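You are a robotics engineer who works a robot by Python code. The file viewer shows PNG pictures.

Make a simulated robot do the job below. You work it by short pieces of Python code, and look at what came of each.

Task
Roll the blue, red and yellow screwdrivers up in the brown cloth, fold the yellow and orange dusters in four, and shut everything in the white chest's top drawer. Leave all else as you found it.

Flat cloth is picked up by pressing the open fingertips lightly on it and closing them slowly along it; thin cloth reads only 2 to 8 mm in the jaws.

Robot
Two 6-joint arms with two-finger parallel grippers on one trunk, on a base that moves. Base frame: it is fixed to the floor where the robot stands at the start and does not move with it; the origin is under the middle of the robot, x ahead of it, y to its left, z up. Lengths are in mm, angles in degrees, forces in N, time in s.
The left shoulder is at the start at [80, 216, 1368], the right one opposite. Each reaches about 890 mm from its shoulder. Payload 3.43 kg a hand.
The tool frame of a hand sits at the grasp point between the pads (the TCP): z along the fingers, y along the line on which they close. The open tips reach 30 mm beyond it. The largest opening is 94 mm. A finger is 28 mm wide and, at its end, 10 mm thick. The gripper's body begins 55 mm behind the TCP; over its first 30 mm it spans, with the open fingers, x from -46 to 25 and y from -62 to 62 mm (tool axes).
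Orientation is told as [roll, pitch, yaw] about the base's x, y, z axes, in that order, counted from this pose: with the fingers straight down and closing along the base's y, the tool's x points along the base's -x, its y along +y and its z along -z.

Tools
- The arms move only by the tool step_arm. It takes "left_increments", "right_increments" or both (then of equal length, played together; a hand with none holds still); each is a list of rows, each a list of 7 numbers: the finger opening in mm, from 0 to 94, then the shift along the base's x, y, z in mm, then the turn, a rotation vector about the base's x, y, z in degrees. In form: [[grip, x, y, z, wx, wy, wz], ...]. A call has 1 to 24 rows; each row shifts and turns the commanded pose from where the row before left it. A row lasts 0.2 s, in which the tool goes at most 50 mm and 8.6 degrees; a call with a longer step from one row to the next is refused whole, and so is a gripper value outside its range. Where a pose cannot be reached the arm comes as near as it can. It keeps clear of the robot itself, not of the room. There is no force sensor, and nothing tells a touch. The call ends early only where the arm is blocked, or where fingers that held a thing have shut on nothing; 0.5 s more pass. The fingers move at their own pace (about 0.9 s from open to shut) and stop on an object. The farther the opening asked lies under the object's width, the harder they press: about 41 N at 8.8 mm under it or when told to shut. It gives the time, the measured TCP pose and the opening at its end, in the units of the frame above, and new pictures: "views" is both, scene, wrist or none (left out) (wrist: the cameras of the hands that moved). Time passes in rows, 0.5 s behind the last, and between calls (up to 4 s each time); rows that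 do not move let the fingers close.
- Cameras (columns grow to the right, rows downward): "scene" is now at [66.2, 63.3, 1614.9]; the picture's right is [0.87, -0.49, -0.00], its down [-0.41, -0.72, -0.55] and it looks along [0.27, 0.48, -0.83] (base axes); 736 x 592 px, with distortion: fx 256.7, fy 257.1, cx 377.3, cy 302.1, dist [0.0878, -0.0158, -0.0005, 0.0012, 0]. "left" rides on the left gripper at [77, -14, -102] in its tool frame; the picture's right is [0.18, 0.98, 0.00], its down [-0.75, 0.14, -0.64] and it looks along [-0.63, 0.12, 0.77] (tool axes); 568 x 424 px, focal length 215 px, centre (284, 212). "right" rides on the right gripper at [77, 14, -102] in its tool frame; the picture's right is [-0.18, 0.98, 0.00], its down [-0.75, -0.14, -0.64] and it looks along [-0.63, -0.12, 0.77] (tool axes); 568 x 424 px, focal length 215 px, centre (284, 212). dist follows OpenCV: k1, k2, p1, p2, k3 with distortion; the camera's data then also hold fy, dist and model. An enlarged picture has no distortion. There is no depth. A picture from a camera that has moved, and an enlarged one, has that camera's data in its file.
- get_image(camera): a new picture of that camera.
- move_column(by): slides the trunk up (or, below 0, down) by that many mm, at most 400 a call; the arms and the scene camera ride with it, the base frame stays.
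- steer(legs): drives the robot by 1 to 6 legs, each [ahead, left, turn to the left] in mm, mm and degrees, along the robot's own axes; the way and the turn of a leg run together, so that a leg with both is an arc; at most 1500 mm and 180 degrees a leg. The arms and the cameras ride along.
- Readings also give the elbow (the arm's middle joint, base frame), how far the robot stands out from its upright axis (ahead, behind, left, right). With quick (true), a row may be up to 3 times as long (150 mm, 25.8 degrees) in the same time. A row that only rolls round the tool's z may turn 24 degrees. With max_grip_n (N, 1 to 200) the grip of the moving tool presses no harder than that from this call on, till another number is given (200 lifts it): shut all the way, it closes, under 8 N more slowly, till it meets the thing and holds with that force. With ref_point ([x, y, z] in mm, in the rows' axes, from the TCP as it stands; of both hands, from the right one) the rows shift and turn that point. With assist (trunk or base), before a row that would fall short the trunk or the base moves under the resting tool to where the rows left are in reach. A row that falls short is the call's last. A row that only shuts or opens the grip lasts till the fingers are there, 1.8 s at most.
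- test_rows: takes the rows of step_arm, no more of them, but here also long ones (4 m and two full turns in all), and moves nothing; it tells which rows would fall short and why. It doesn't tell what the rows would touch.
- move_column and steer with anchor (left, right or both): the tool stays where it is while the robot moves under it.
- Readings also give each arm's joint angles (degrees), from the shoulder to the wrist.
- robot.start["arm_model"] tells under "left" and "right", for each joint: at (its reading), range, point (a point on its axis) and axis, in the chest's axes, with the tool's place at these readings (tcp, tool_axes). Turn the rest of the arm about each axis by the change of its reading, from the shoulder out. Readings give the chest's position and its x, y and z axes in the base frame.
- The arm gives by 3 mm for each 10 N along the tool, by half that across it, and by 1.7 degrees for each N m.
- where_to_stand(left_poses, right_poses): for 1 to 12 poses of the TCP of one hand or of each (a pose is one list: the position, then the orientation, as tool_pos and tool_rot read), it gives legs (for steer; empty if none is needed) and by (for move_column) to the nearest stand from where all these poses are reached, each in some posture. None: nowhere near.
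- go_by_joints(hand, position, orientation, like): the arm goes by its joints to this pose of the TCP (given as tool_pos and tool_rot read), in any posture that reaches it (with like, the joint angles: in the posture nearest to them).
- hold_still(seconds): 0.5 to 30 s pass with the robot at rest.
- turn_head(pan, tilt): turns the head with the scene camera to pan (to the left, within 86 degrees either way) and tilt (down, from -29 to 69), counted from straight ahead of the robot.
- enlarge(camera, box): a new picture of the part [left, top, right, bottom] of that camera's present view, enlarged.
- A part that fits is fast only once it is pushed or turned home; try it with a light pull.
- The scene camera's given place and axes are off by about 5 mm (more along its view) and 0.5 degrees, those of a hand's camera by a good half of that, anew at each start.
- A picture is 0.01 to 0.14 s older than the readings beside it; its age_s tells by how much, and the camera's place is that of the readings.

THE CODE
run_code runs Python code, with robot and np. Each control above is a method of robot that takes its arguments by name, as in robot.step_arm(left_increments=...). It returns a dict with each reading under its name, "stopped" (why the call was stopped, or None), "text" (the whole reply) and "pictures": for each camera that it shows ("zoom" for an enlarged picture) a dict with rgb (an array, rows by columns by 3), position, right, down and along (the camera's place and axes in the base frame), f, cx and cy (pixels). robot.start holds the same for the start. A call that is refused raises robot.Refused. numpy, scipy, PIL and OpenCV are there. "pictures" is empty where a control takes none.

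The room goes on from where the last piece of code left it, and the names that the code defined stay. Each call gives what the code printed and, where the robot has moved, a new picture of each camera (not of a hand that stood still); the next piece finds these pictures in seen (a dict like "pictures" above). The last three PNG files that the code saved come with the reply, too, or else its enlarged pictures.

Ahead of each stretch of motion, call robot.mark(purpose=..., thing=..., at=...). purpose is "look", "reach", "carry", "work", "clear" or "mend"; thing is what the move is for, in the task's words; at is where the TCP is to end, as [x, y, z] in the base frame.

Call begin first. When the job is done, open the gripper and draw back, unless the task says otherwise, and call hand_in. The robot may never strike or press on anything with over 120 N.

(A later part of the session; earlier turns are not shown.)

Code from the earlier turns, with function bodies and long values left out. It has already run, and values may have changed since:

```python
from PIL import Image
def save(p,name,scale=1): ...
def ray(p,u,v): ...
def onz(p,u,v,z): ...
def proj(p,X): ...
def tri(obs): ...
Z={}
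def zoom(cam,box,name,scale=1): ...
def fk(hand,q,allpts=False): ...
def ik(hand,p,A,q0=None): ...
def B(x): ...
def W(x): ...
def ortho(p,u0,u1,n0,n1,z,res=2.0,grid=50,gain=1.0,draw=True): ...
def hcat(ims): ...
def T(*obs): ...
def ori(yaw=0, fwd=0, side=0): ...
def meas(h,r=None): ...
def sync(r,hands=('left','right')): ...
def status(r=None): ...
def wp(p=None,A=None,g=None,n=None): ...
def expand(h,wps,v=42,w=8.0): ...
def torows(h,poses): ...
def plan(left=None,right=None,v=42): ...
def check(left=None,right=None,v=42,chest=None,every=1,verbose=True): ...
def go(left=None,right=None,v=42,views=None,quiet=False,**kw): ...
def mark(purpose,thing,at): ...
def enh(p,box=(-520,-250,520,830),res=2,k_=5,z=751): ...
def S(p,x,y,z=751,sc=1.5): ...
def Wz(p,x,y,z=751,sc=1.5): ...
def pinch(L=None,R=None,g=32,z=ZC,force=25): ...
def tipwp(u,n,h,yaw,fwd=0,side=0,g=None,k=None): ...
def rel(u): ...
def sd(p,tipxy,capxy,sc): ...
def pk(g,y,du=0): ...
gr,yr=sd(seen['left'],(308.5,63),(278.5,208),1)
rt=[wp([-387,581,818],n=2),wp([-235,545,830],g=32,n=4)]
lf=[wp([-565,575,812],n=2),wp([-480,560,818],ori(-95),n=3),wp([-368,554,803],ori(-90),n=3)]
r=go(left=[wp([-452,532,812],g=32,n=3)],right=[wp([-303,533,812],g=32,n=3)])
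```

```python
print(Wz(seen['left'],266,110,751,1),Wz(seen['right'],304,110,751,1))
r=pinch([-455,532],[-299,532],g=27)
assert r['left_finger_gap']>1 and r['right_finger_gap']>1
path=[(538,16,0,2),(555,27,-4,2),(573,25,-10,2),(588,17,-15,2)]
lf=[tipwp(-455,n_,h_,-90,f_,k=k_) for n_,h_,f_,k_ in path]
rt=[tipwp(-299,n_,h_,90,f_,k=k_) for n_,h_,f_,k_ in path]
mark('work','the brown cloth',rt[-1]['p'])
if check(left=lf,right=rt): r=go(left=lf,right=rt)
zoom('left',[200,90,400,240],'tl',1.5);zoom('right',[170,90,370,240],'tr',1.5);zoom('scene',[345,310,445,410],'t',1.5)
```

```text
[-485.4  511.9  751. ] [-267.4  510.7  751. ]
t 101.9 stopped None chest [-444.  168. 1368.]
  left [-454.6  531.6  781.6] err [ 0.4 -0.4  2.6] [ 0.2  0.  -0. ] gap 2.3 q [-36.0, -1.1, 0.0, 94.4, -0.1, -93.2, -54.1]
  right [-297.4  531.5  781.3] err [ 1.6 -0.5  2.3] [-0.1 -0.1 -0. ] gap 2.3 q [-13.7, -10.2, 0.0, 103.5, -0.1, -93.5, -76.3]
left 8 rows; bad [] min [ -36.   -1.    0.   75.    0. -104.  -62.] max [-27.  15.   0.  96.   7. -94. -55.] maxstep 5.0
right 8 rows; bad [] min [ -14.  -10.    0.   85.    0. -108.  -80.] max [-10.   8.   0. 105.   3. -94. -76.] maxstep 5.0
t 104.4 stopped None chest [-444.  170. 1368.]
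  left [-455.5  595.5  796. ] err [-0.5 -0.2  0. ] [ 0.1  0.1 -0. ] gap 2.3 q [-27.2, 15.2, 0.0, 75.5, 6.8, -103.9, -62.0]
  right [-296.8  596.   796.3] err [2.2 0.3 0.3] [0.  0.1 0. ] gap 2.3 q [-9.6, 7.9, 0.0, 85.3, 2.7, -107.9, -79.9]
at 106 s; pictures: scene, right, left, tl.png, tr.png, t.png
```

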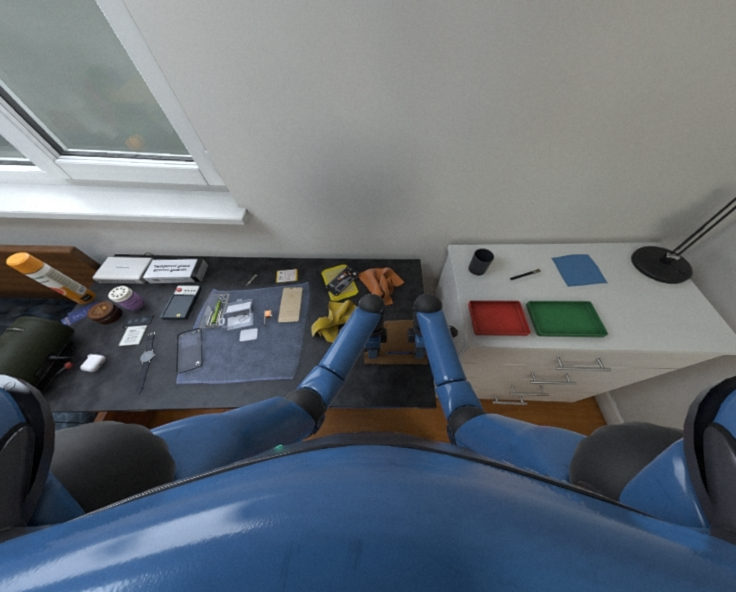

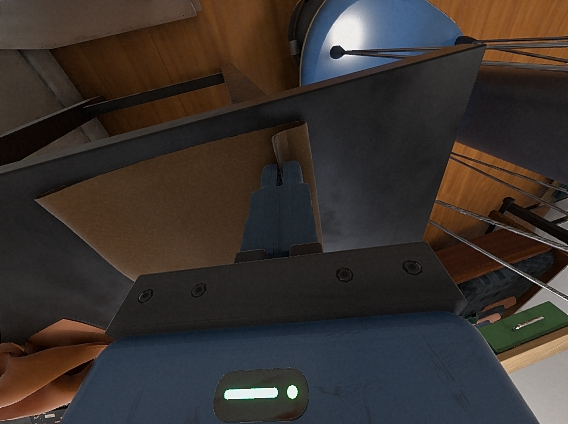

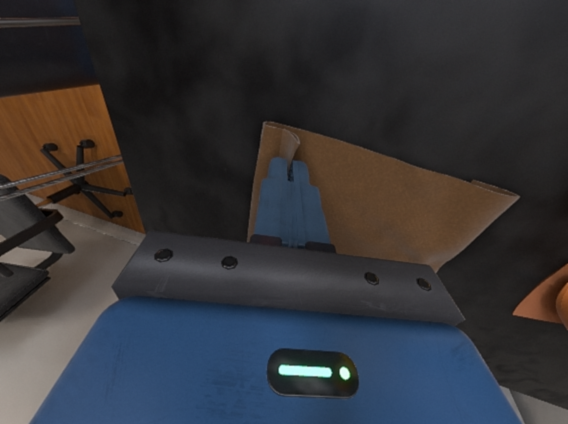

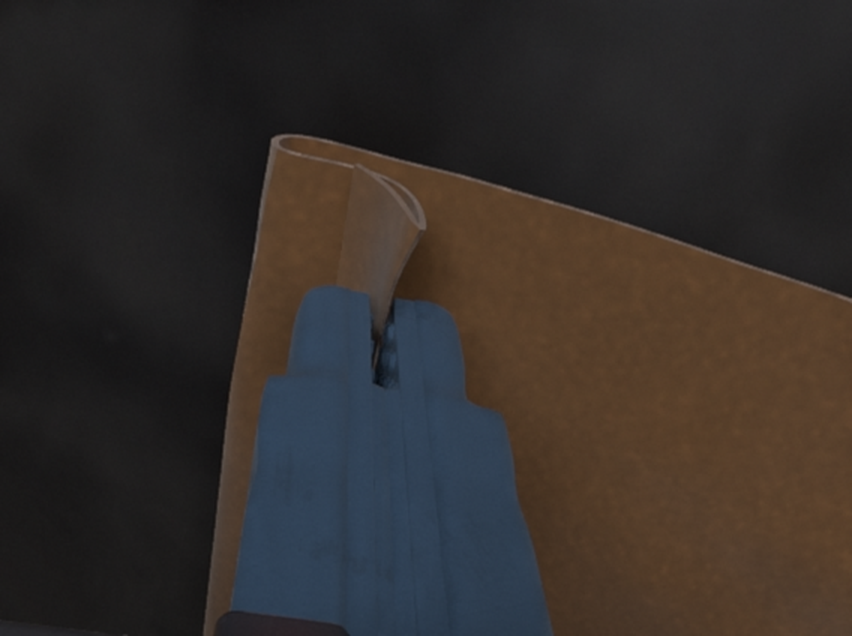

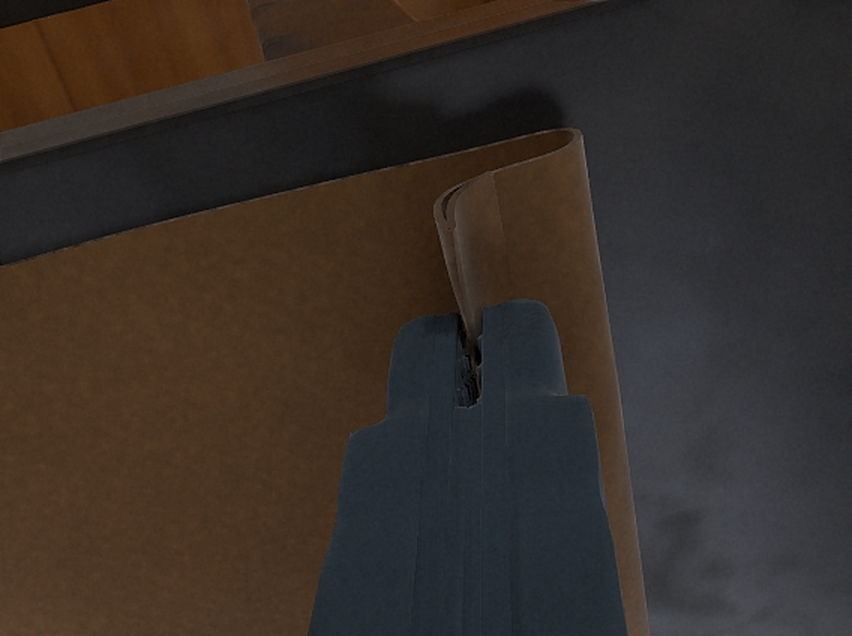

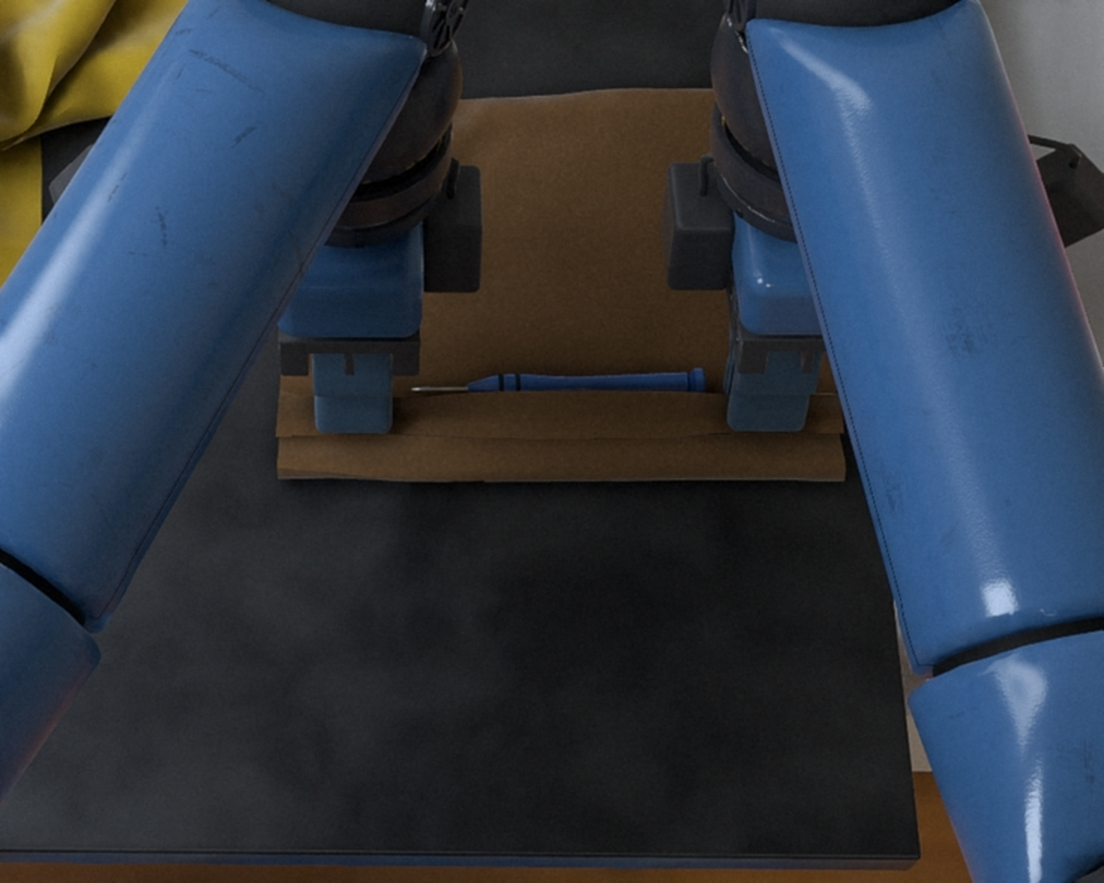

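```python
def both(path,uL,uR,yl=-90,yr=90):
    lf=[tipwp(uL,n_,h_,yl,f_,g=g_,k=k_) for n_,h_,f_,g_,k_ in path]
    rt=[tipwp(uR,n_,h_,yr,f_,g=g_,k=k_) for n_,h_,f_,g_,k_ in path]
    return dict(left=lf,right=rt)
d=both([(597,14,-15,0,2),(597,14,-15,16,1),(604,15,-10,34,2)],-455,-299)
r=go(**d)
zoom('left',[200,90,400,240],'tl',1.5);zoom('right',[170,90,370,240],'tr',1.5);zoom('scene',[345,310,445,410],'t',1.5)
```

```text
t 112.7 stopped None chest [-444.  170. 1368.]
  left [-454.8  609.3  794.7] err [0.2 0.1 0.2] [-0.   0.2 -0. ] gap 34.2 q [-27.5, 14.7, 0.0, 76.6, 4.5, -100.2, -62.1]
  right [-296.7  609.4  795.1] err [2.3 0.2 0.6] [-0.1  0.1  0. ] gap 34.2 q [-9.7, 7.2, 0.0, 86.6, 1.8, -103.8, -80.0]
at 113 s; pictures: scene, right, left, tl.png, tr.png, t.png
```

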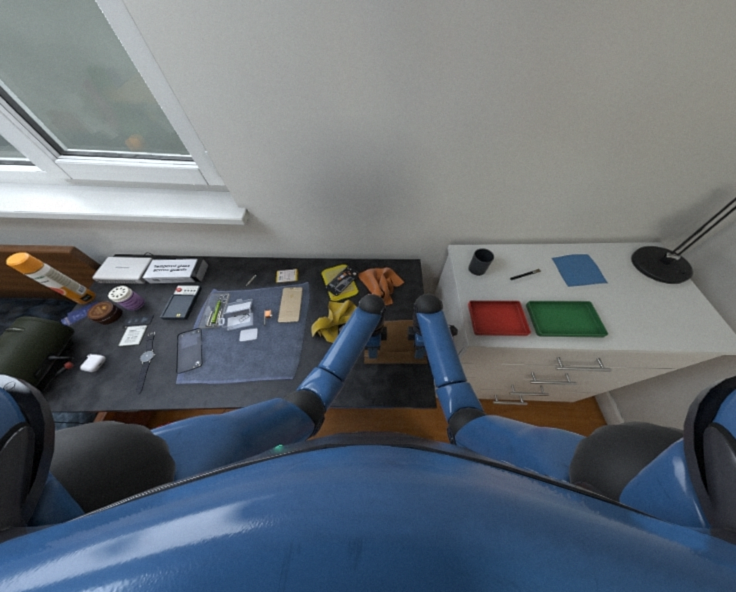

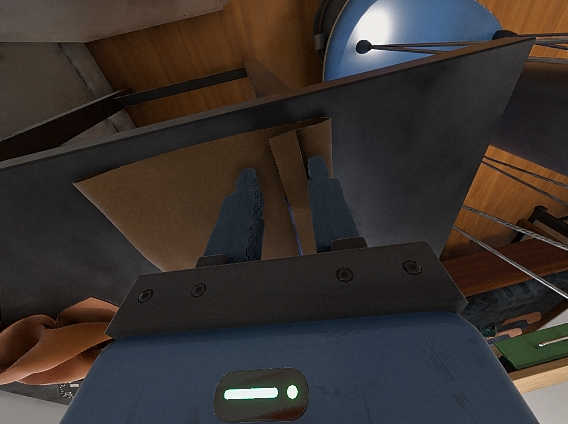

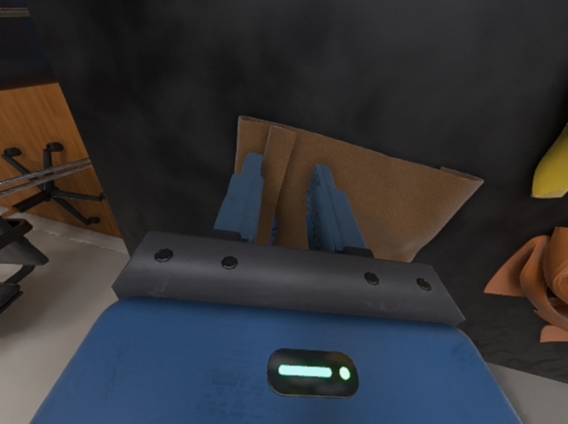

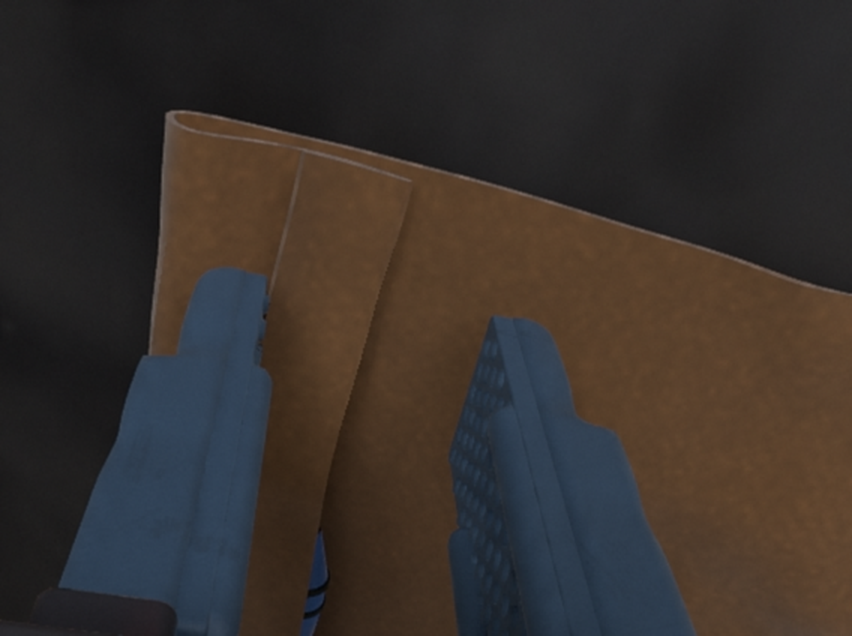

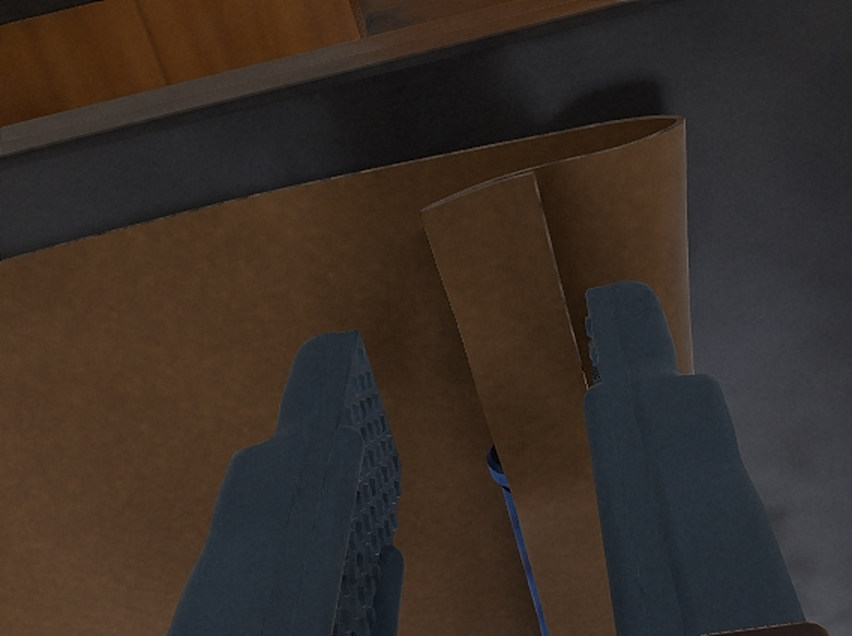

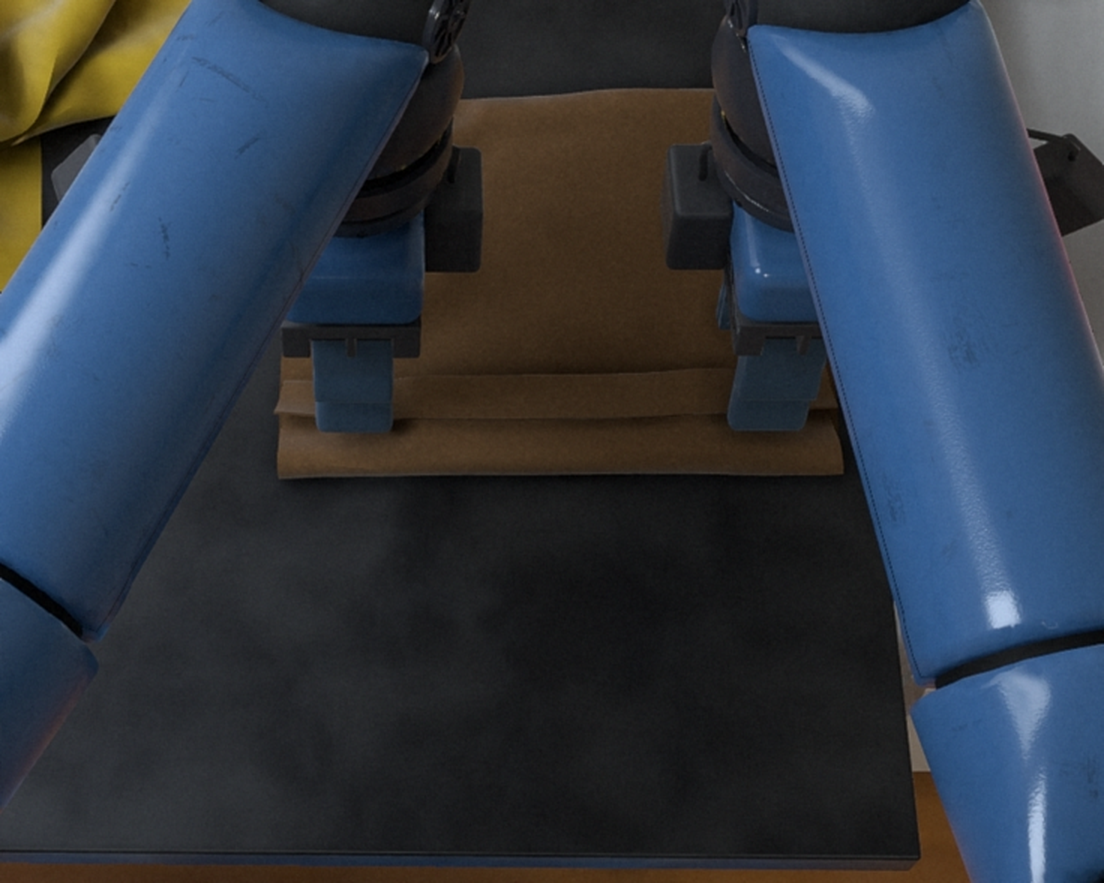

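```python
def rf(nf,hf,tilt,g,k_): # rear (near) finger's inner tip edge -> tip centre
    return (nf+g/2*np.cos(np.radians(tilt)),hf+g/2*np.sin(np.radians(tilt)),tilt,g,k_)
d=both([rf(582,16,0,34,2),rf(582,5,8,34,2),rf(600,4.5,8,34,3),rf(625,3.5,8,34,3)],-456,-298)
mark('work','the brown cloth',d['right'][-1]['p'])
r=go(**d)
zoom('left',[170,70,400,240],'tl',1.5);zoom('right',[170,70,400,240],'tr',1.5);zoom('scene',[345,310,445,410],'t',1.5)
```

```text
t 115.1 stopped None chest [-444.  169. 1368.]
  left [-455.8  637.6  786.1] err [ 0.2 -0.   0.5] [-0.   0.3  0.1] gap 34.2 q [-29.7, 9.5, 0.0, 82.3, -4.2, -85.0, -60.2]
  right [-295.5  637.8  786.2] err [2.5 0.2 0.6] [-0.2  0.1  0. ] gap 34.2 q [-10.4, 1.7, 0.0, 91.9, -1.3, -85.8, -79.5]
at 116 s; pictures: scene, right, left, tl.png, tr.png, t.png
```

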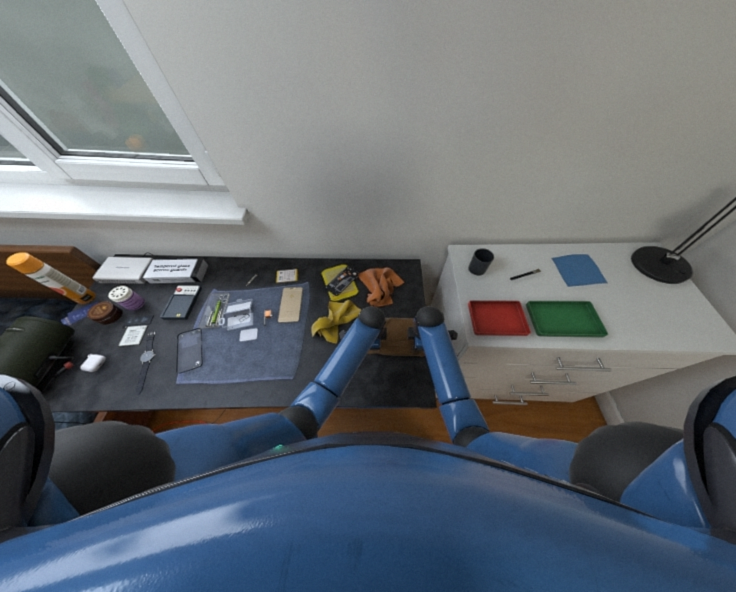

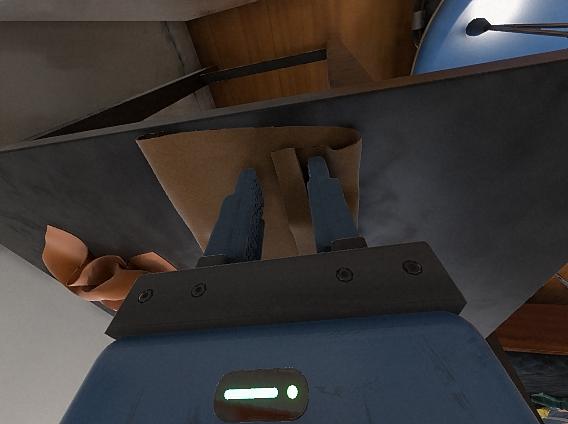

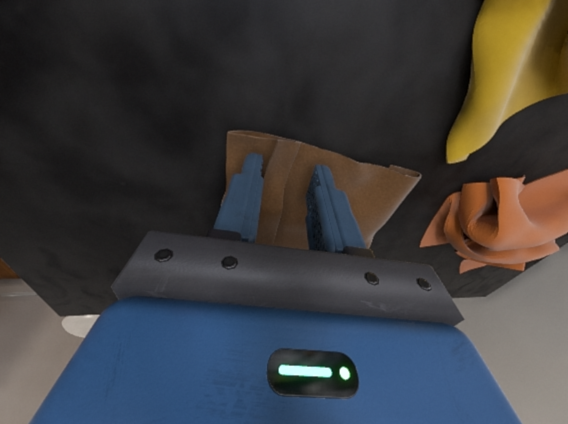

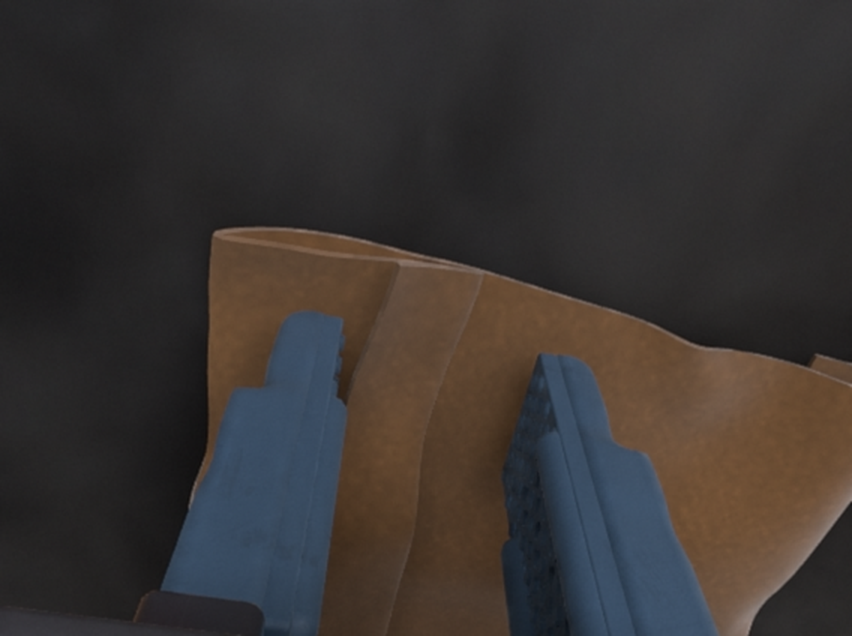

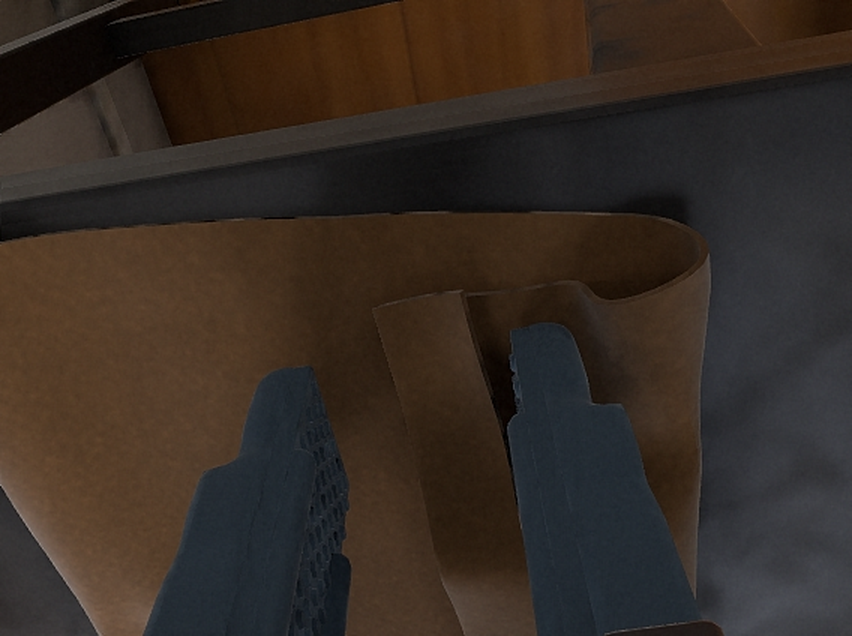

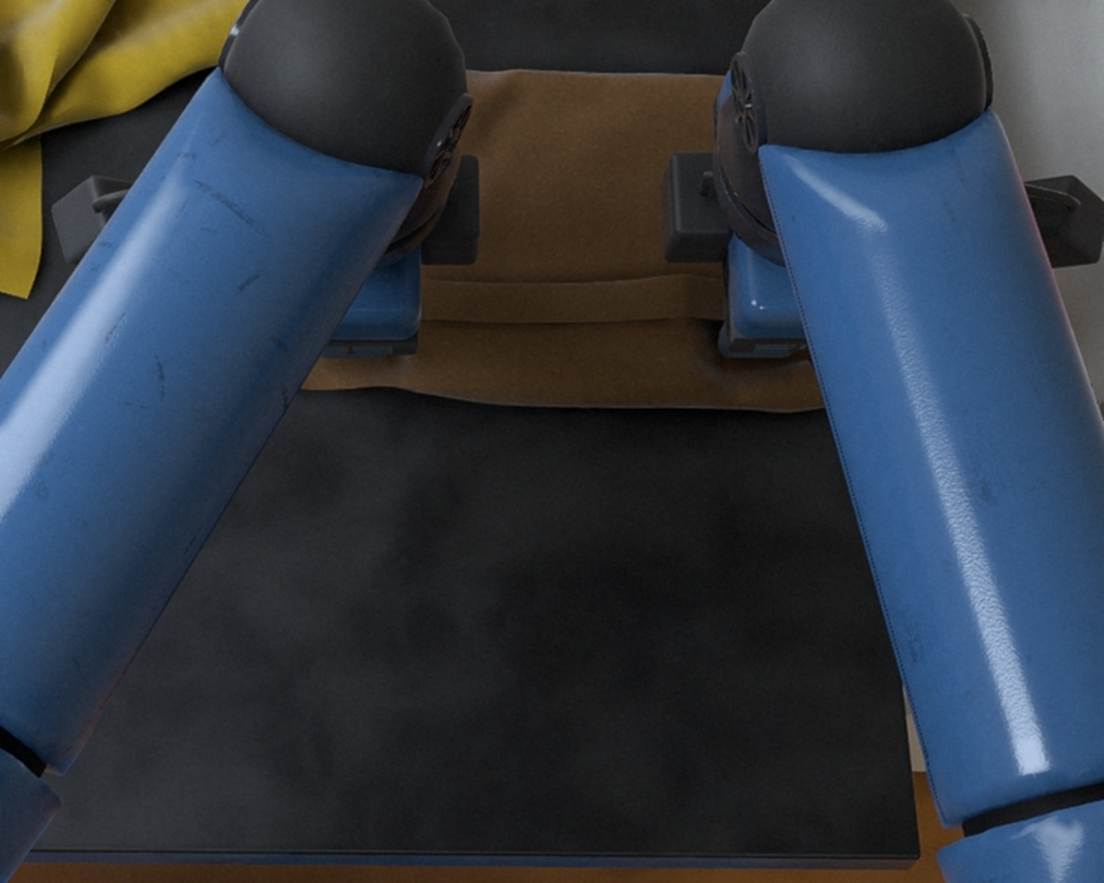

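```python
t_=Z['t']
print('rear',S(t_,580,407,757),'hem edge',S(t_,580,322,763),'crease',S(t_,580,283,756),'far',S(t_,580,70,755))
zoom('scene',[372,325,428,370],'t2',1.5)
a_=np.array(Image.open('t2.png')).astype(float); Image.fromarray(np.clip((a_-20)*2.8,0,255).astype(np.uint8)).save('t2.png')
zoom('right',[220,170,380,290],'tr',1.5)
a_=np.array(Image.open('tr.png')).astype(float); Image.fromarray(np.clip((a_-10)*3,0,255).astype(np.uint8)).save('tr.png')
zoom('left',[200,170,360,290],'tl',1.5)
```

```text
rear [-369.   589.9  757. ] hem edge [-368.   622.6  763. ] crease [-366.8  642.2  756. ] far [-362.7  739.6  755. ]
at 116 s; pictures: t2.png, tr.png, tl.png
```

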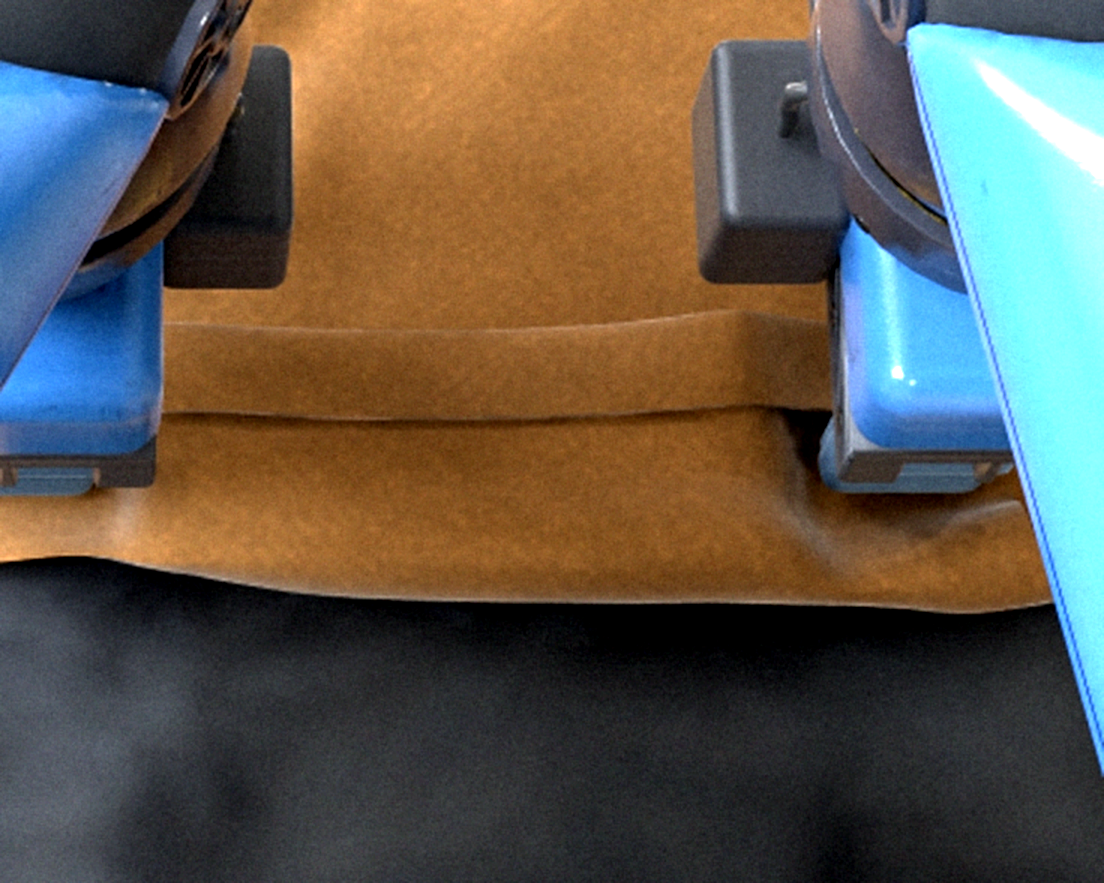

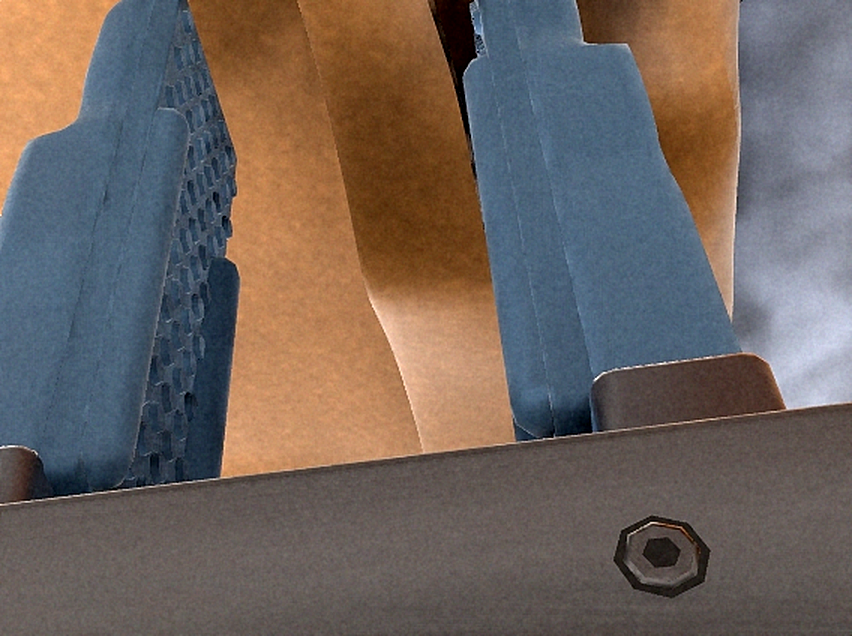

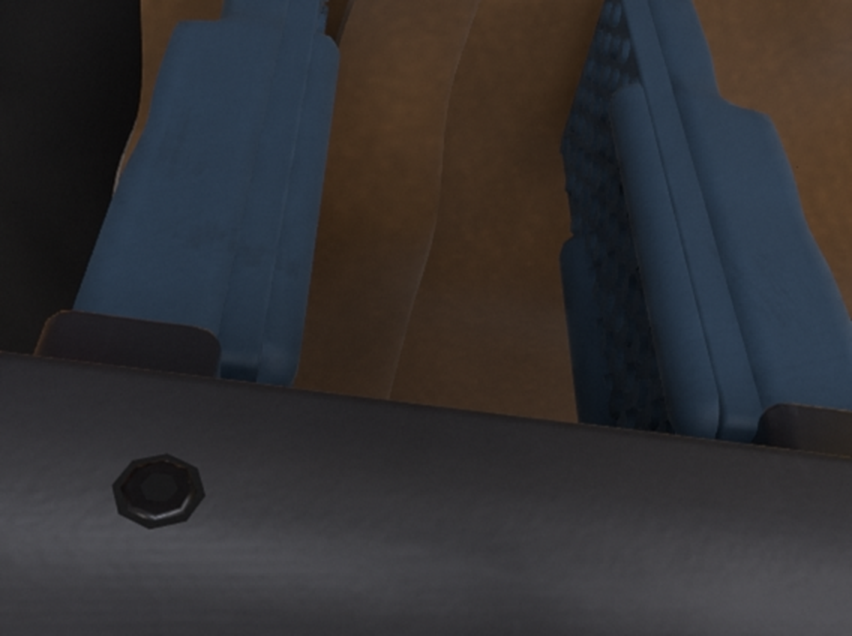

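```python
zoom('left',[170,70,400,240],'tl',1.5);zoom('right',[170,70,400,240],'tr',1.5)
for z in (754,758):
    print('R',z,[Wz(Z['tr'],x,y,z) for x,y in [(463,291),(373,308),(490,400),(402,420),(513,480),(418,500)]])
    print('L',z,[Wz(Z['tl'],x,y,z) for x,y in [(398,262),(482,274),(352,390),(435,400),(420,500)]])
sc=robot.get_image(camera='scene')['pictures']['scene']
```

```text
R 754 [array([-275.9,  630.2,  754. ]), array([-277. ,  646.8,  754. ]), array([-298.2,  628.4,  754. ]), array([-301. ,  646.4,  754. ]), array([-317.7,  626.2,  754. ]), array([-321.4,  647. ,  754. ])]
L 754 [array([-481.5,  633. ,  754. ]), array([-481.3,  648. ,  754. ]), array([-455.8,  628.4,  754. ]), array([-455.2,  644.8,  754. ]), array([-430.4,  646.4,  754. ])]
R 758 [array([-274.1,  629.6,  758. ]), array([-275.2,  645.6,  758. ]), array([-295.8,  627.8,  758. ]), array([-298.5,  645.2,  758. ]), array([-314.7,  625.7,  758. ]), array([-318.3,  645.9,  758. ])]
L 758 [array([-483. ,  632.2,  758. ]), array([-482.9,  646.8,  758. ]), array([-458.1,  627.8,  758. ]), array([-457.6,  643.7,  758. ]), array([-433.5,  645.3,  758. ])]
at 116 s; pictures: tl.png, tr.png
```

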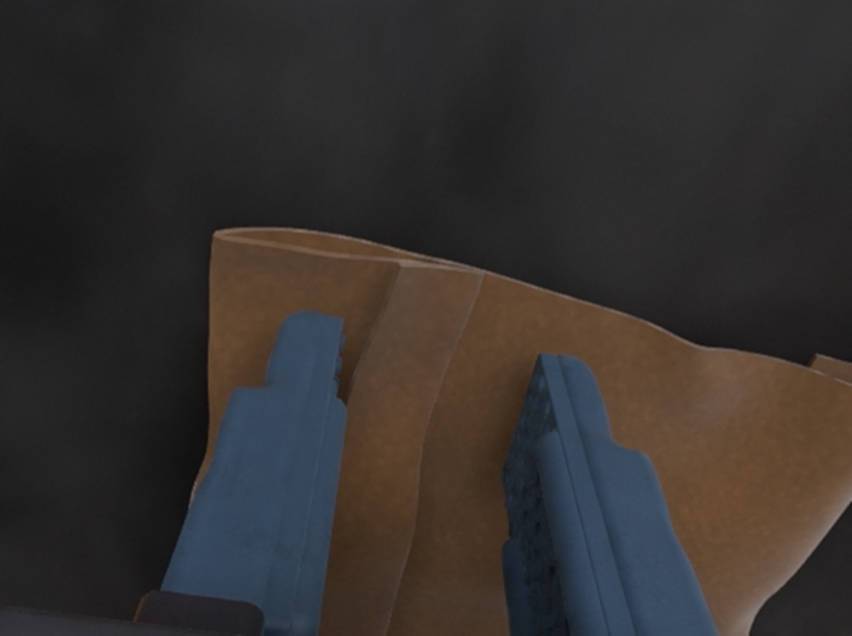

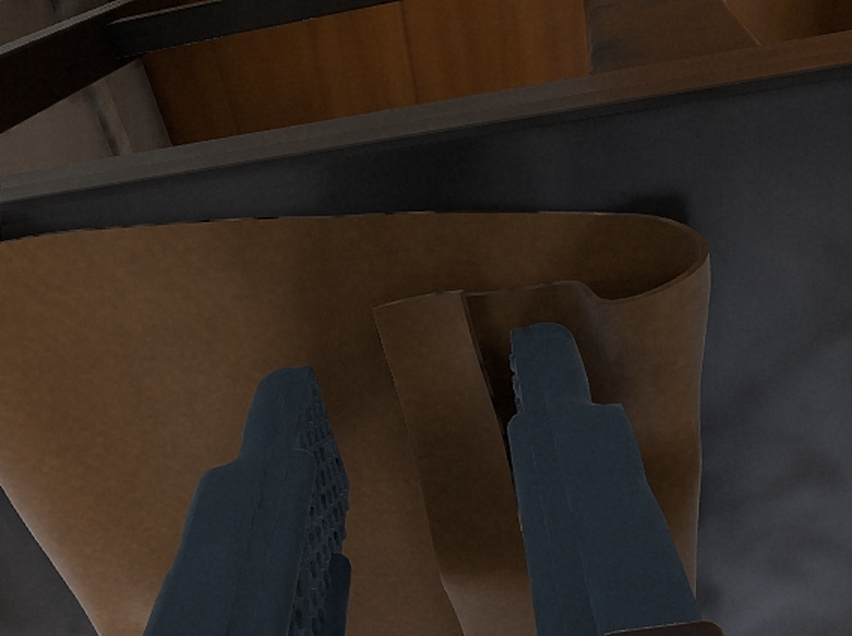

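```python
def spread(n0,sgn,g1,h0=0.0,steps=8,dh=1.2):
    # anchor finger's inner face stays at n0, the other finger moves along sgn*n
    out=[];gs=np.linspace(0,g1,steps+1)
    for i in range(1,steps+2):
        g=gs[min(i,steps)]; gl=gs[i-1]
        tilt=sgn*np.degrees(np.arctan(dh/(gl+10)))*0.7
        out.append((n0+sgn*gl/2,h0+dh/2,tilt,g,1))
    return out
path=[(636,14,6,14,1),(627,14,5,0,2),(627,14,5,0,1),(627,0.6,5,0,3)]+spread(627,1,46)
d=both(path,-459,-297)
r=go(**d)
zoom('left',[170,70,400,240],'tl',1.5);zoom('right',[170,70,400,240],'tr',1.5);zoom('scene',[345,310,445,410],'t',1.5)
```

```text
t 119.2 stopped None chest [-444.  168. 1368.]
  left [-458.4  648.6  783.1] err [ 0.6 -1.   2.5] [-0.2  0.3  0. ] gap 46.5 q [-27.0, 15.0, 0.0, 74.5, -0.6, -89.0, -63.0]
  right [-295.1  648.4  782.3] err [ 1.9 -1.1  1.7] [-0.1 -0.2 -0.1] gap 46.5 q [-9.5, 7.6, 0.0, 84.3, -0.3, -91.1, -80.4]
at 119 s; pictures: scene, right, left, tl.png, tr.png, t.png
```

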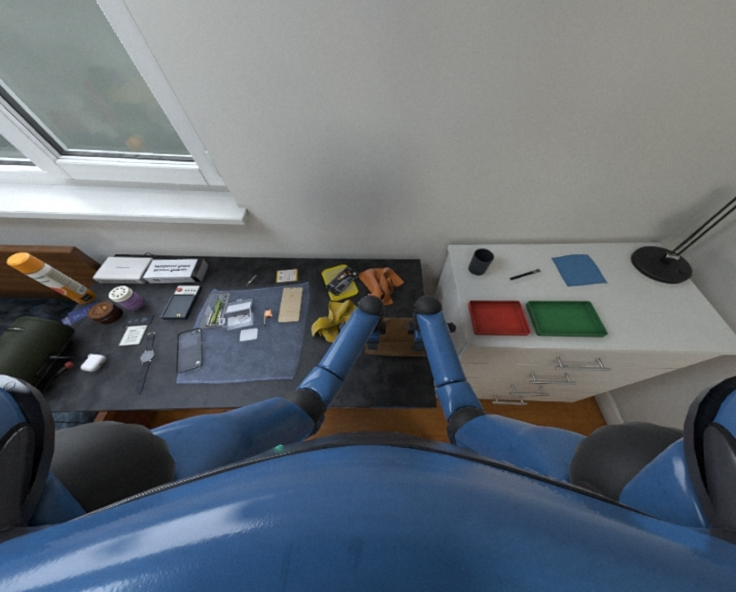

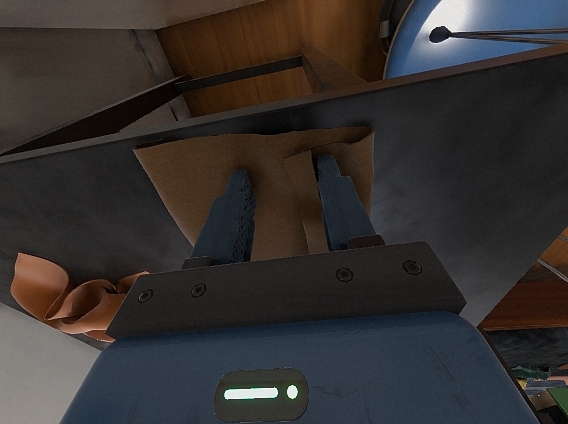

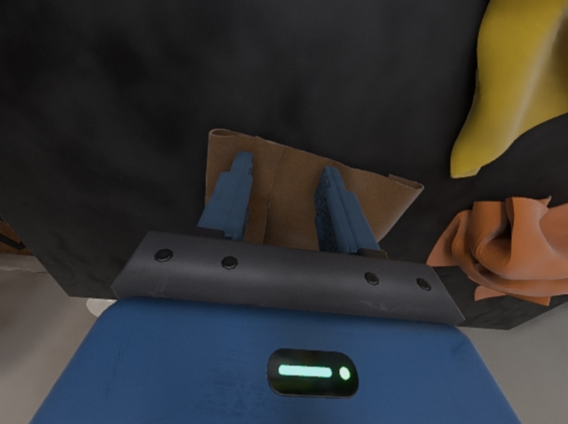

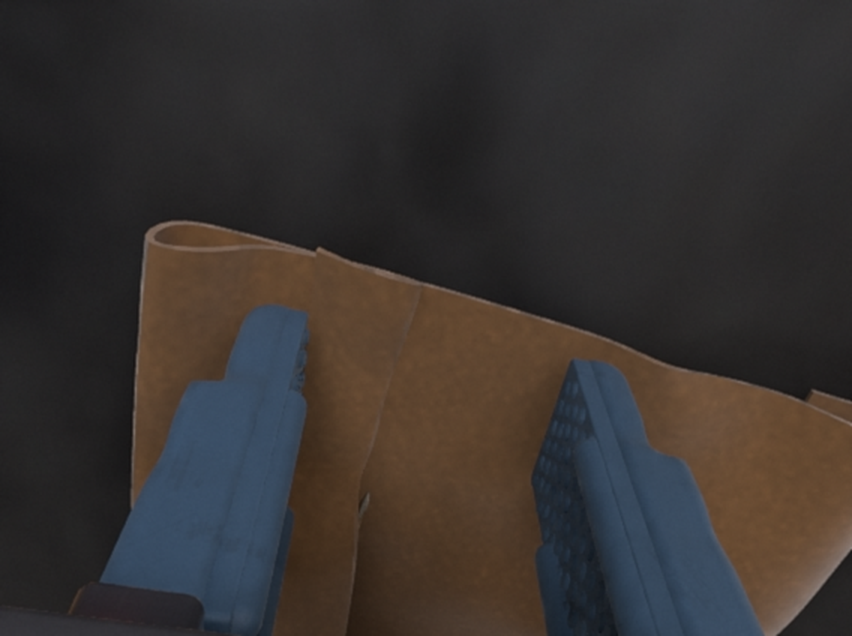

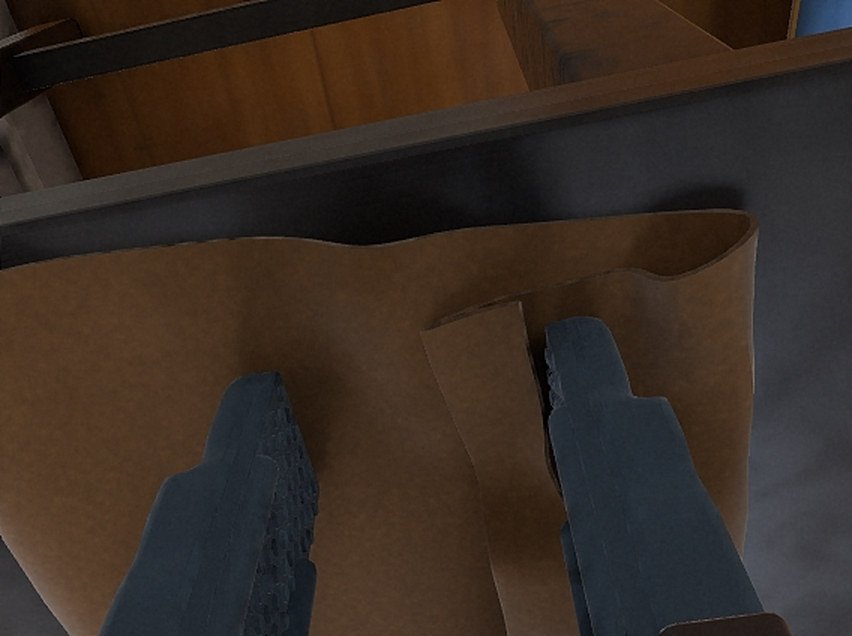

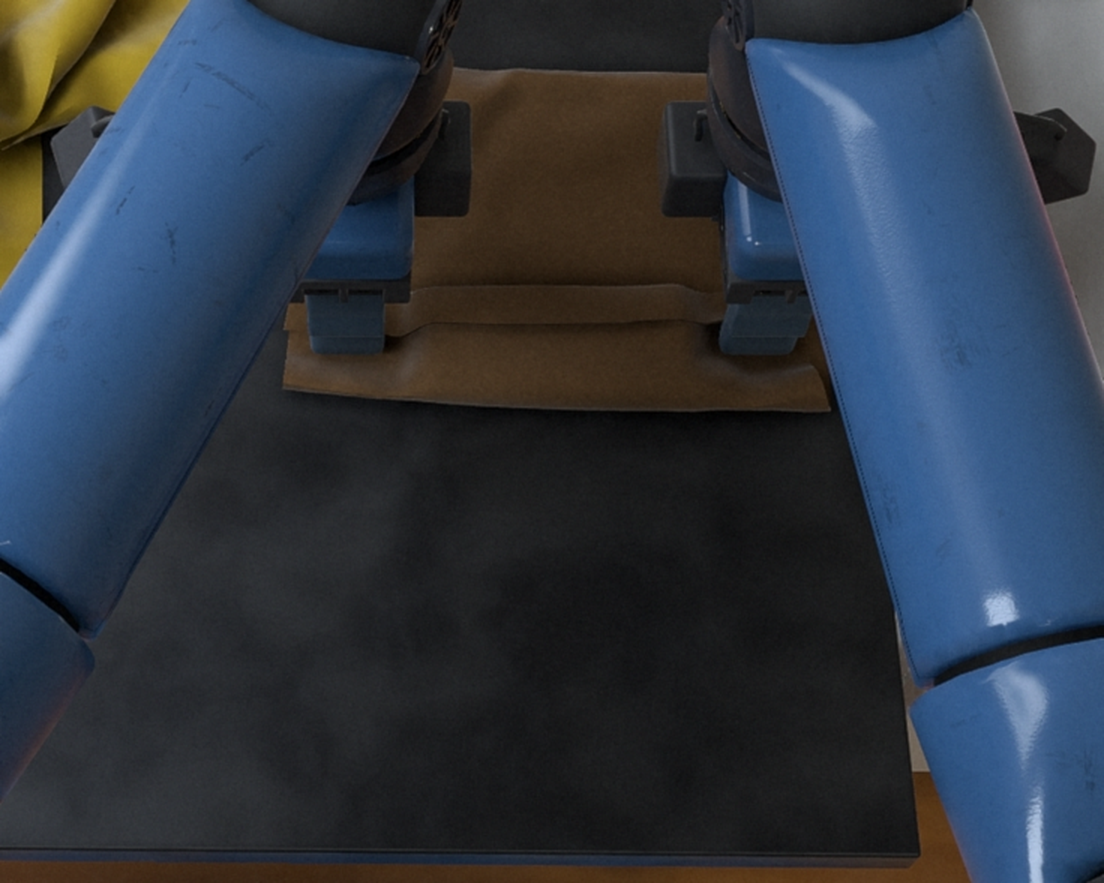

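```python
d=both([(652,30,0,40,2),(728,28,0,24,3)],-453,-301)
mark('reach','the brown cloth',[-301,730,779])
r=go(**d)
zoom('left',[170,70,400,240],'tl',1.5);zoom('right',[170,70,400,240],'tr',1.5);zoom('scene',[345,300,445,400],'t',1.5)
```

```text
t 120.9 stopped None chest [-444.  168. 1368.]
  left [-453.1  727.6  808.2] err [-0.1 -0.4  0.2] [-0.2 -0.1 -0. ] gap 24.3 q [-23.3, 29.0, 0.0, 57.7, 0.2, -86.8, -66.8]
  right [-298.7  727.8  808.6] err [ 2.3 -0.2  0.6] [-0.1 -0.2 -0.1] gap 24.5 q [-8.3, 21.4, 0.0, 69.8, -0.1, -91.3, -81.5]
at 121 s; pictures: scene, right, left, tl.png, tr.png, t.png
```

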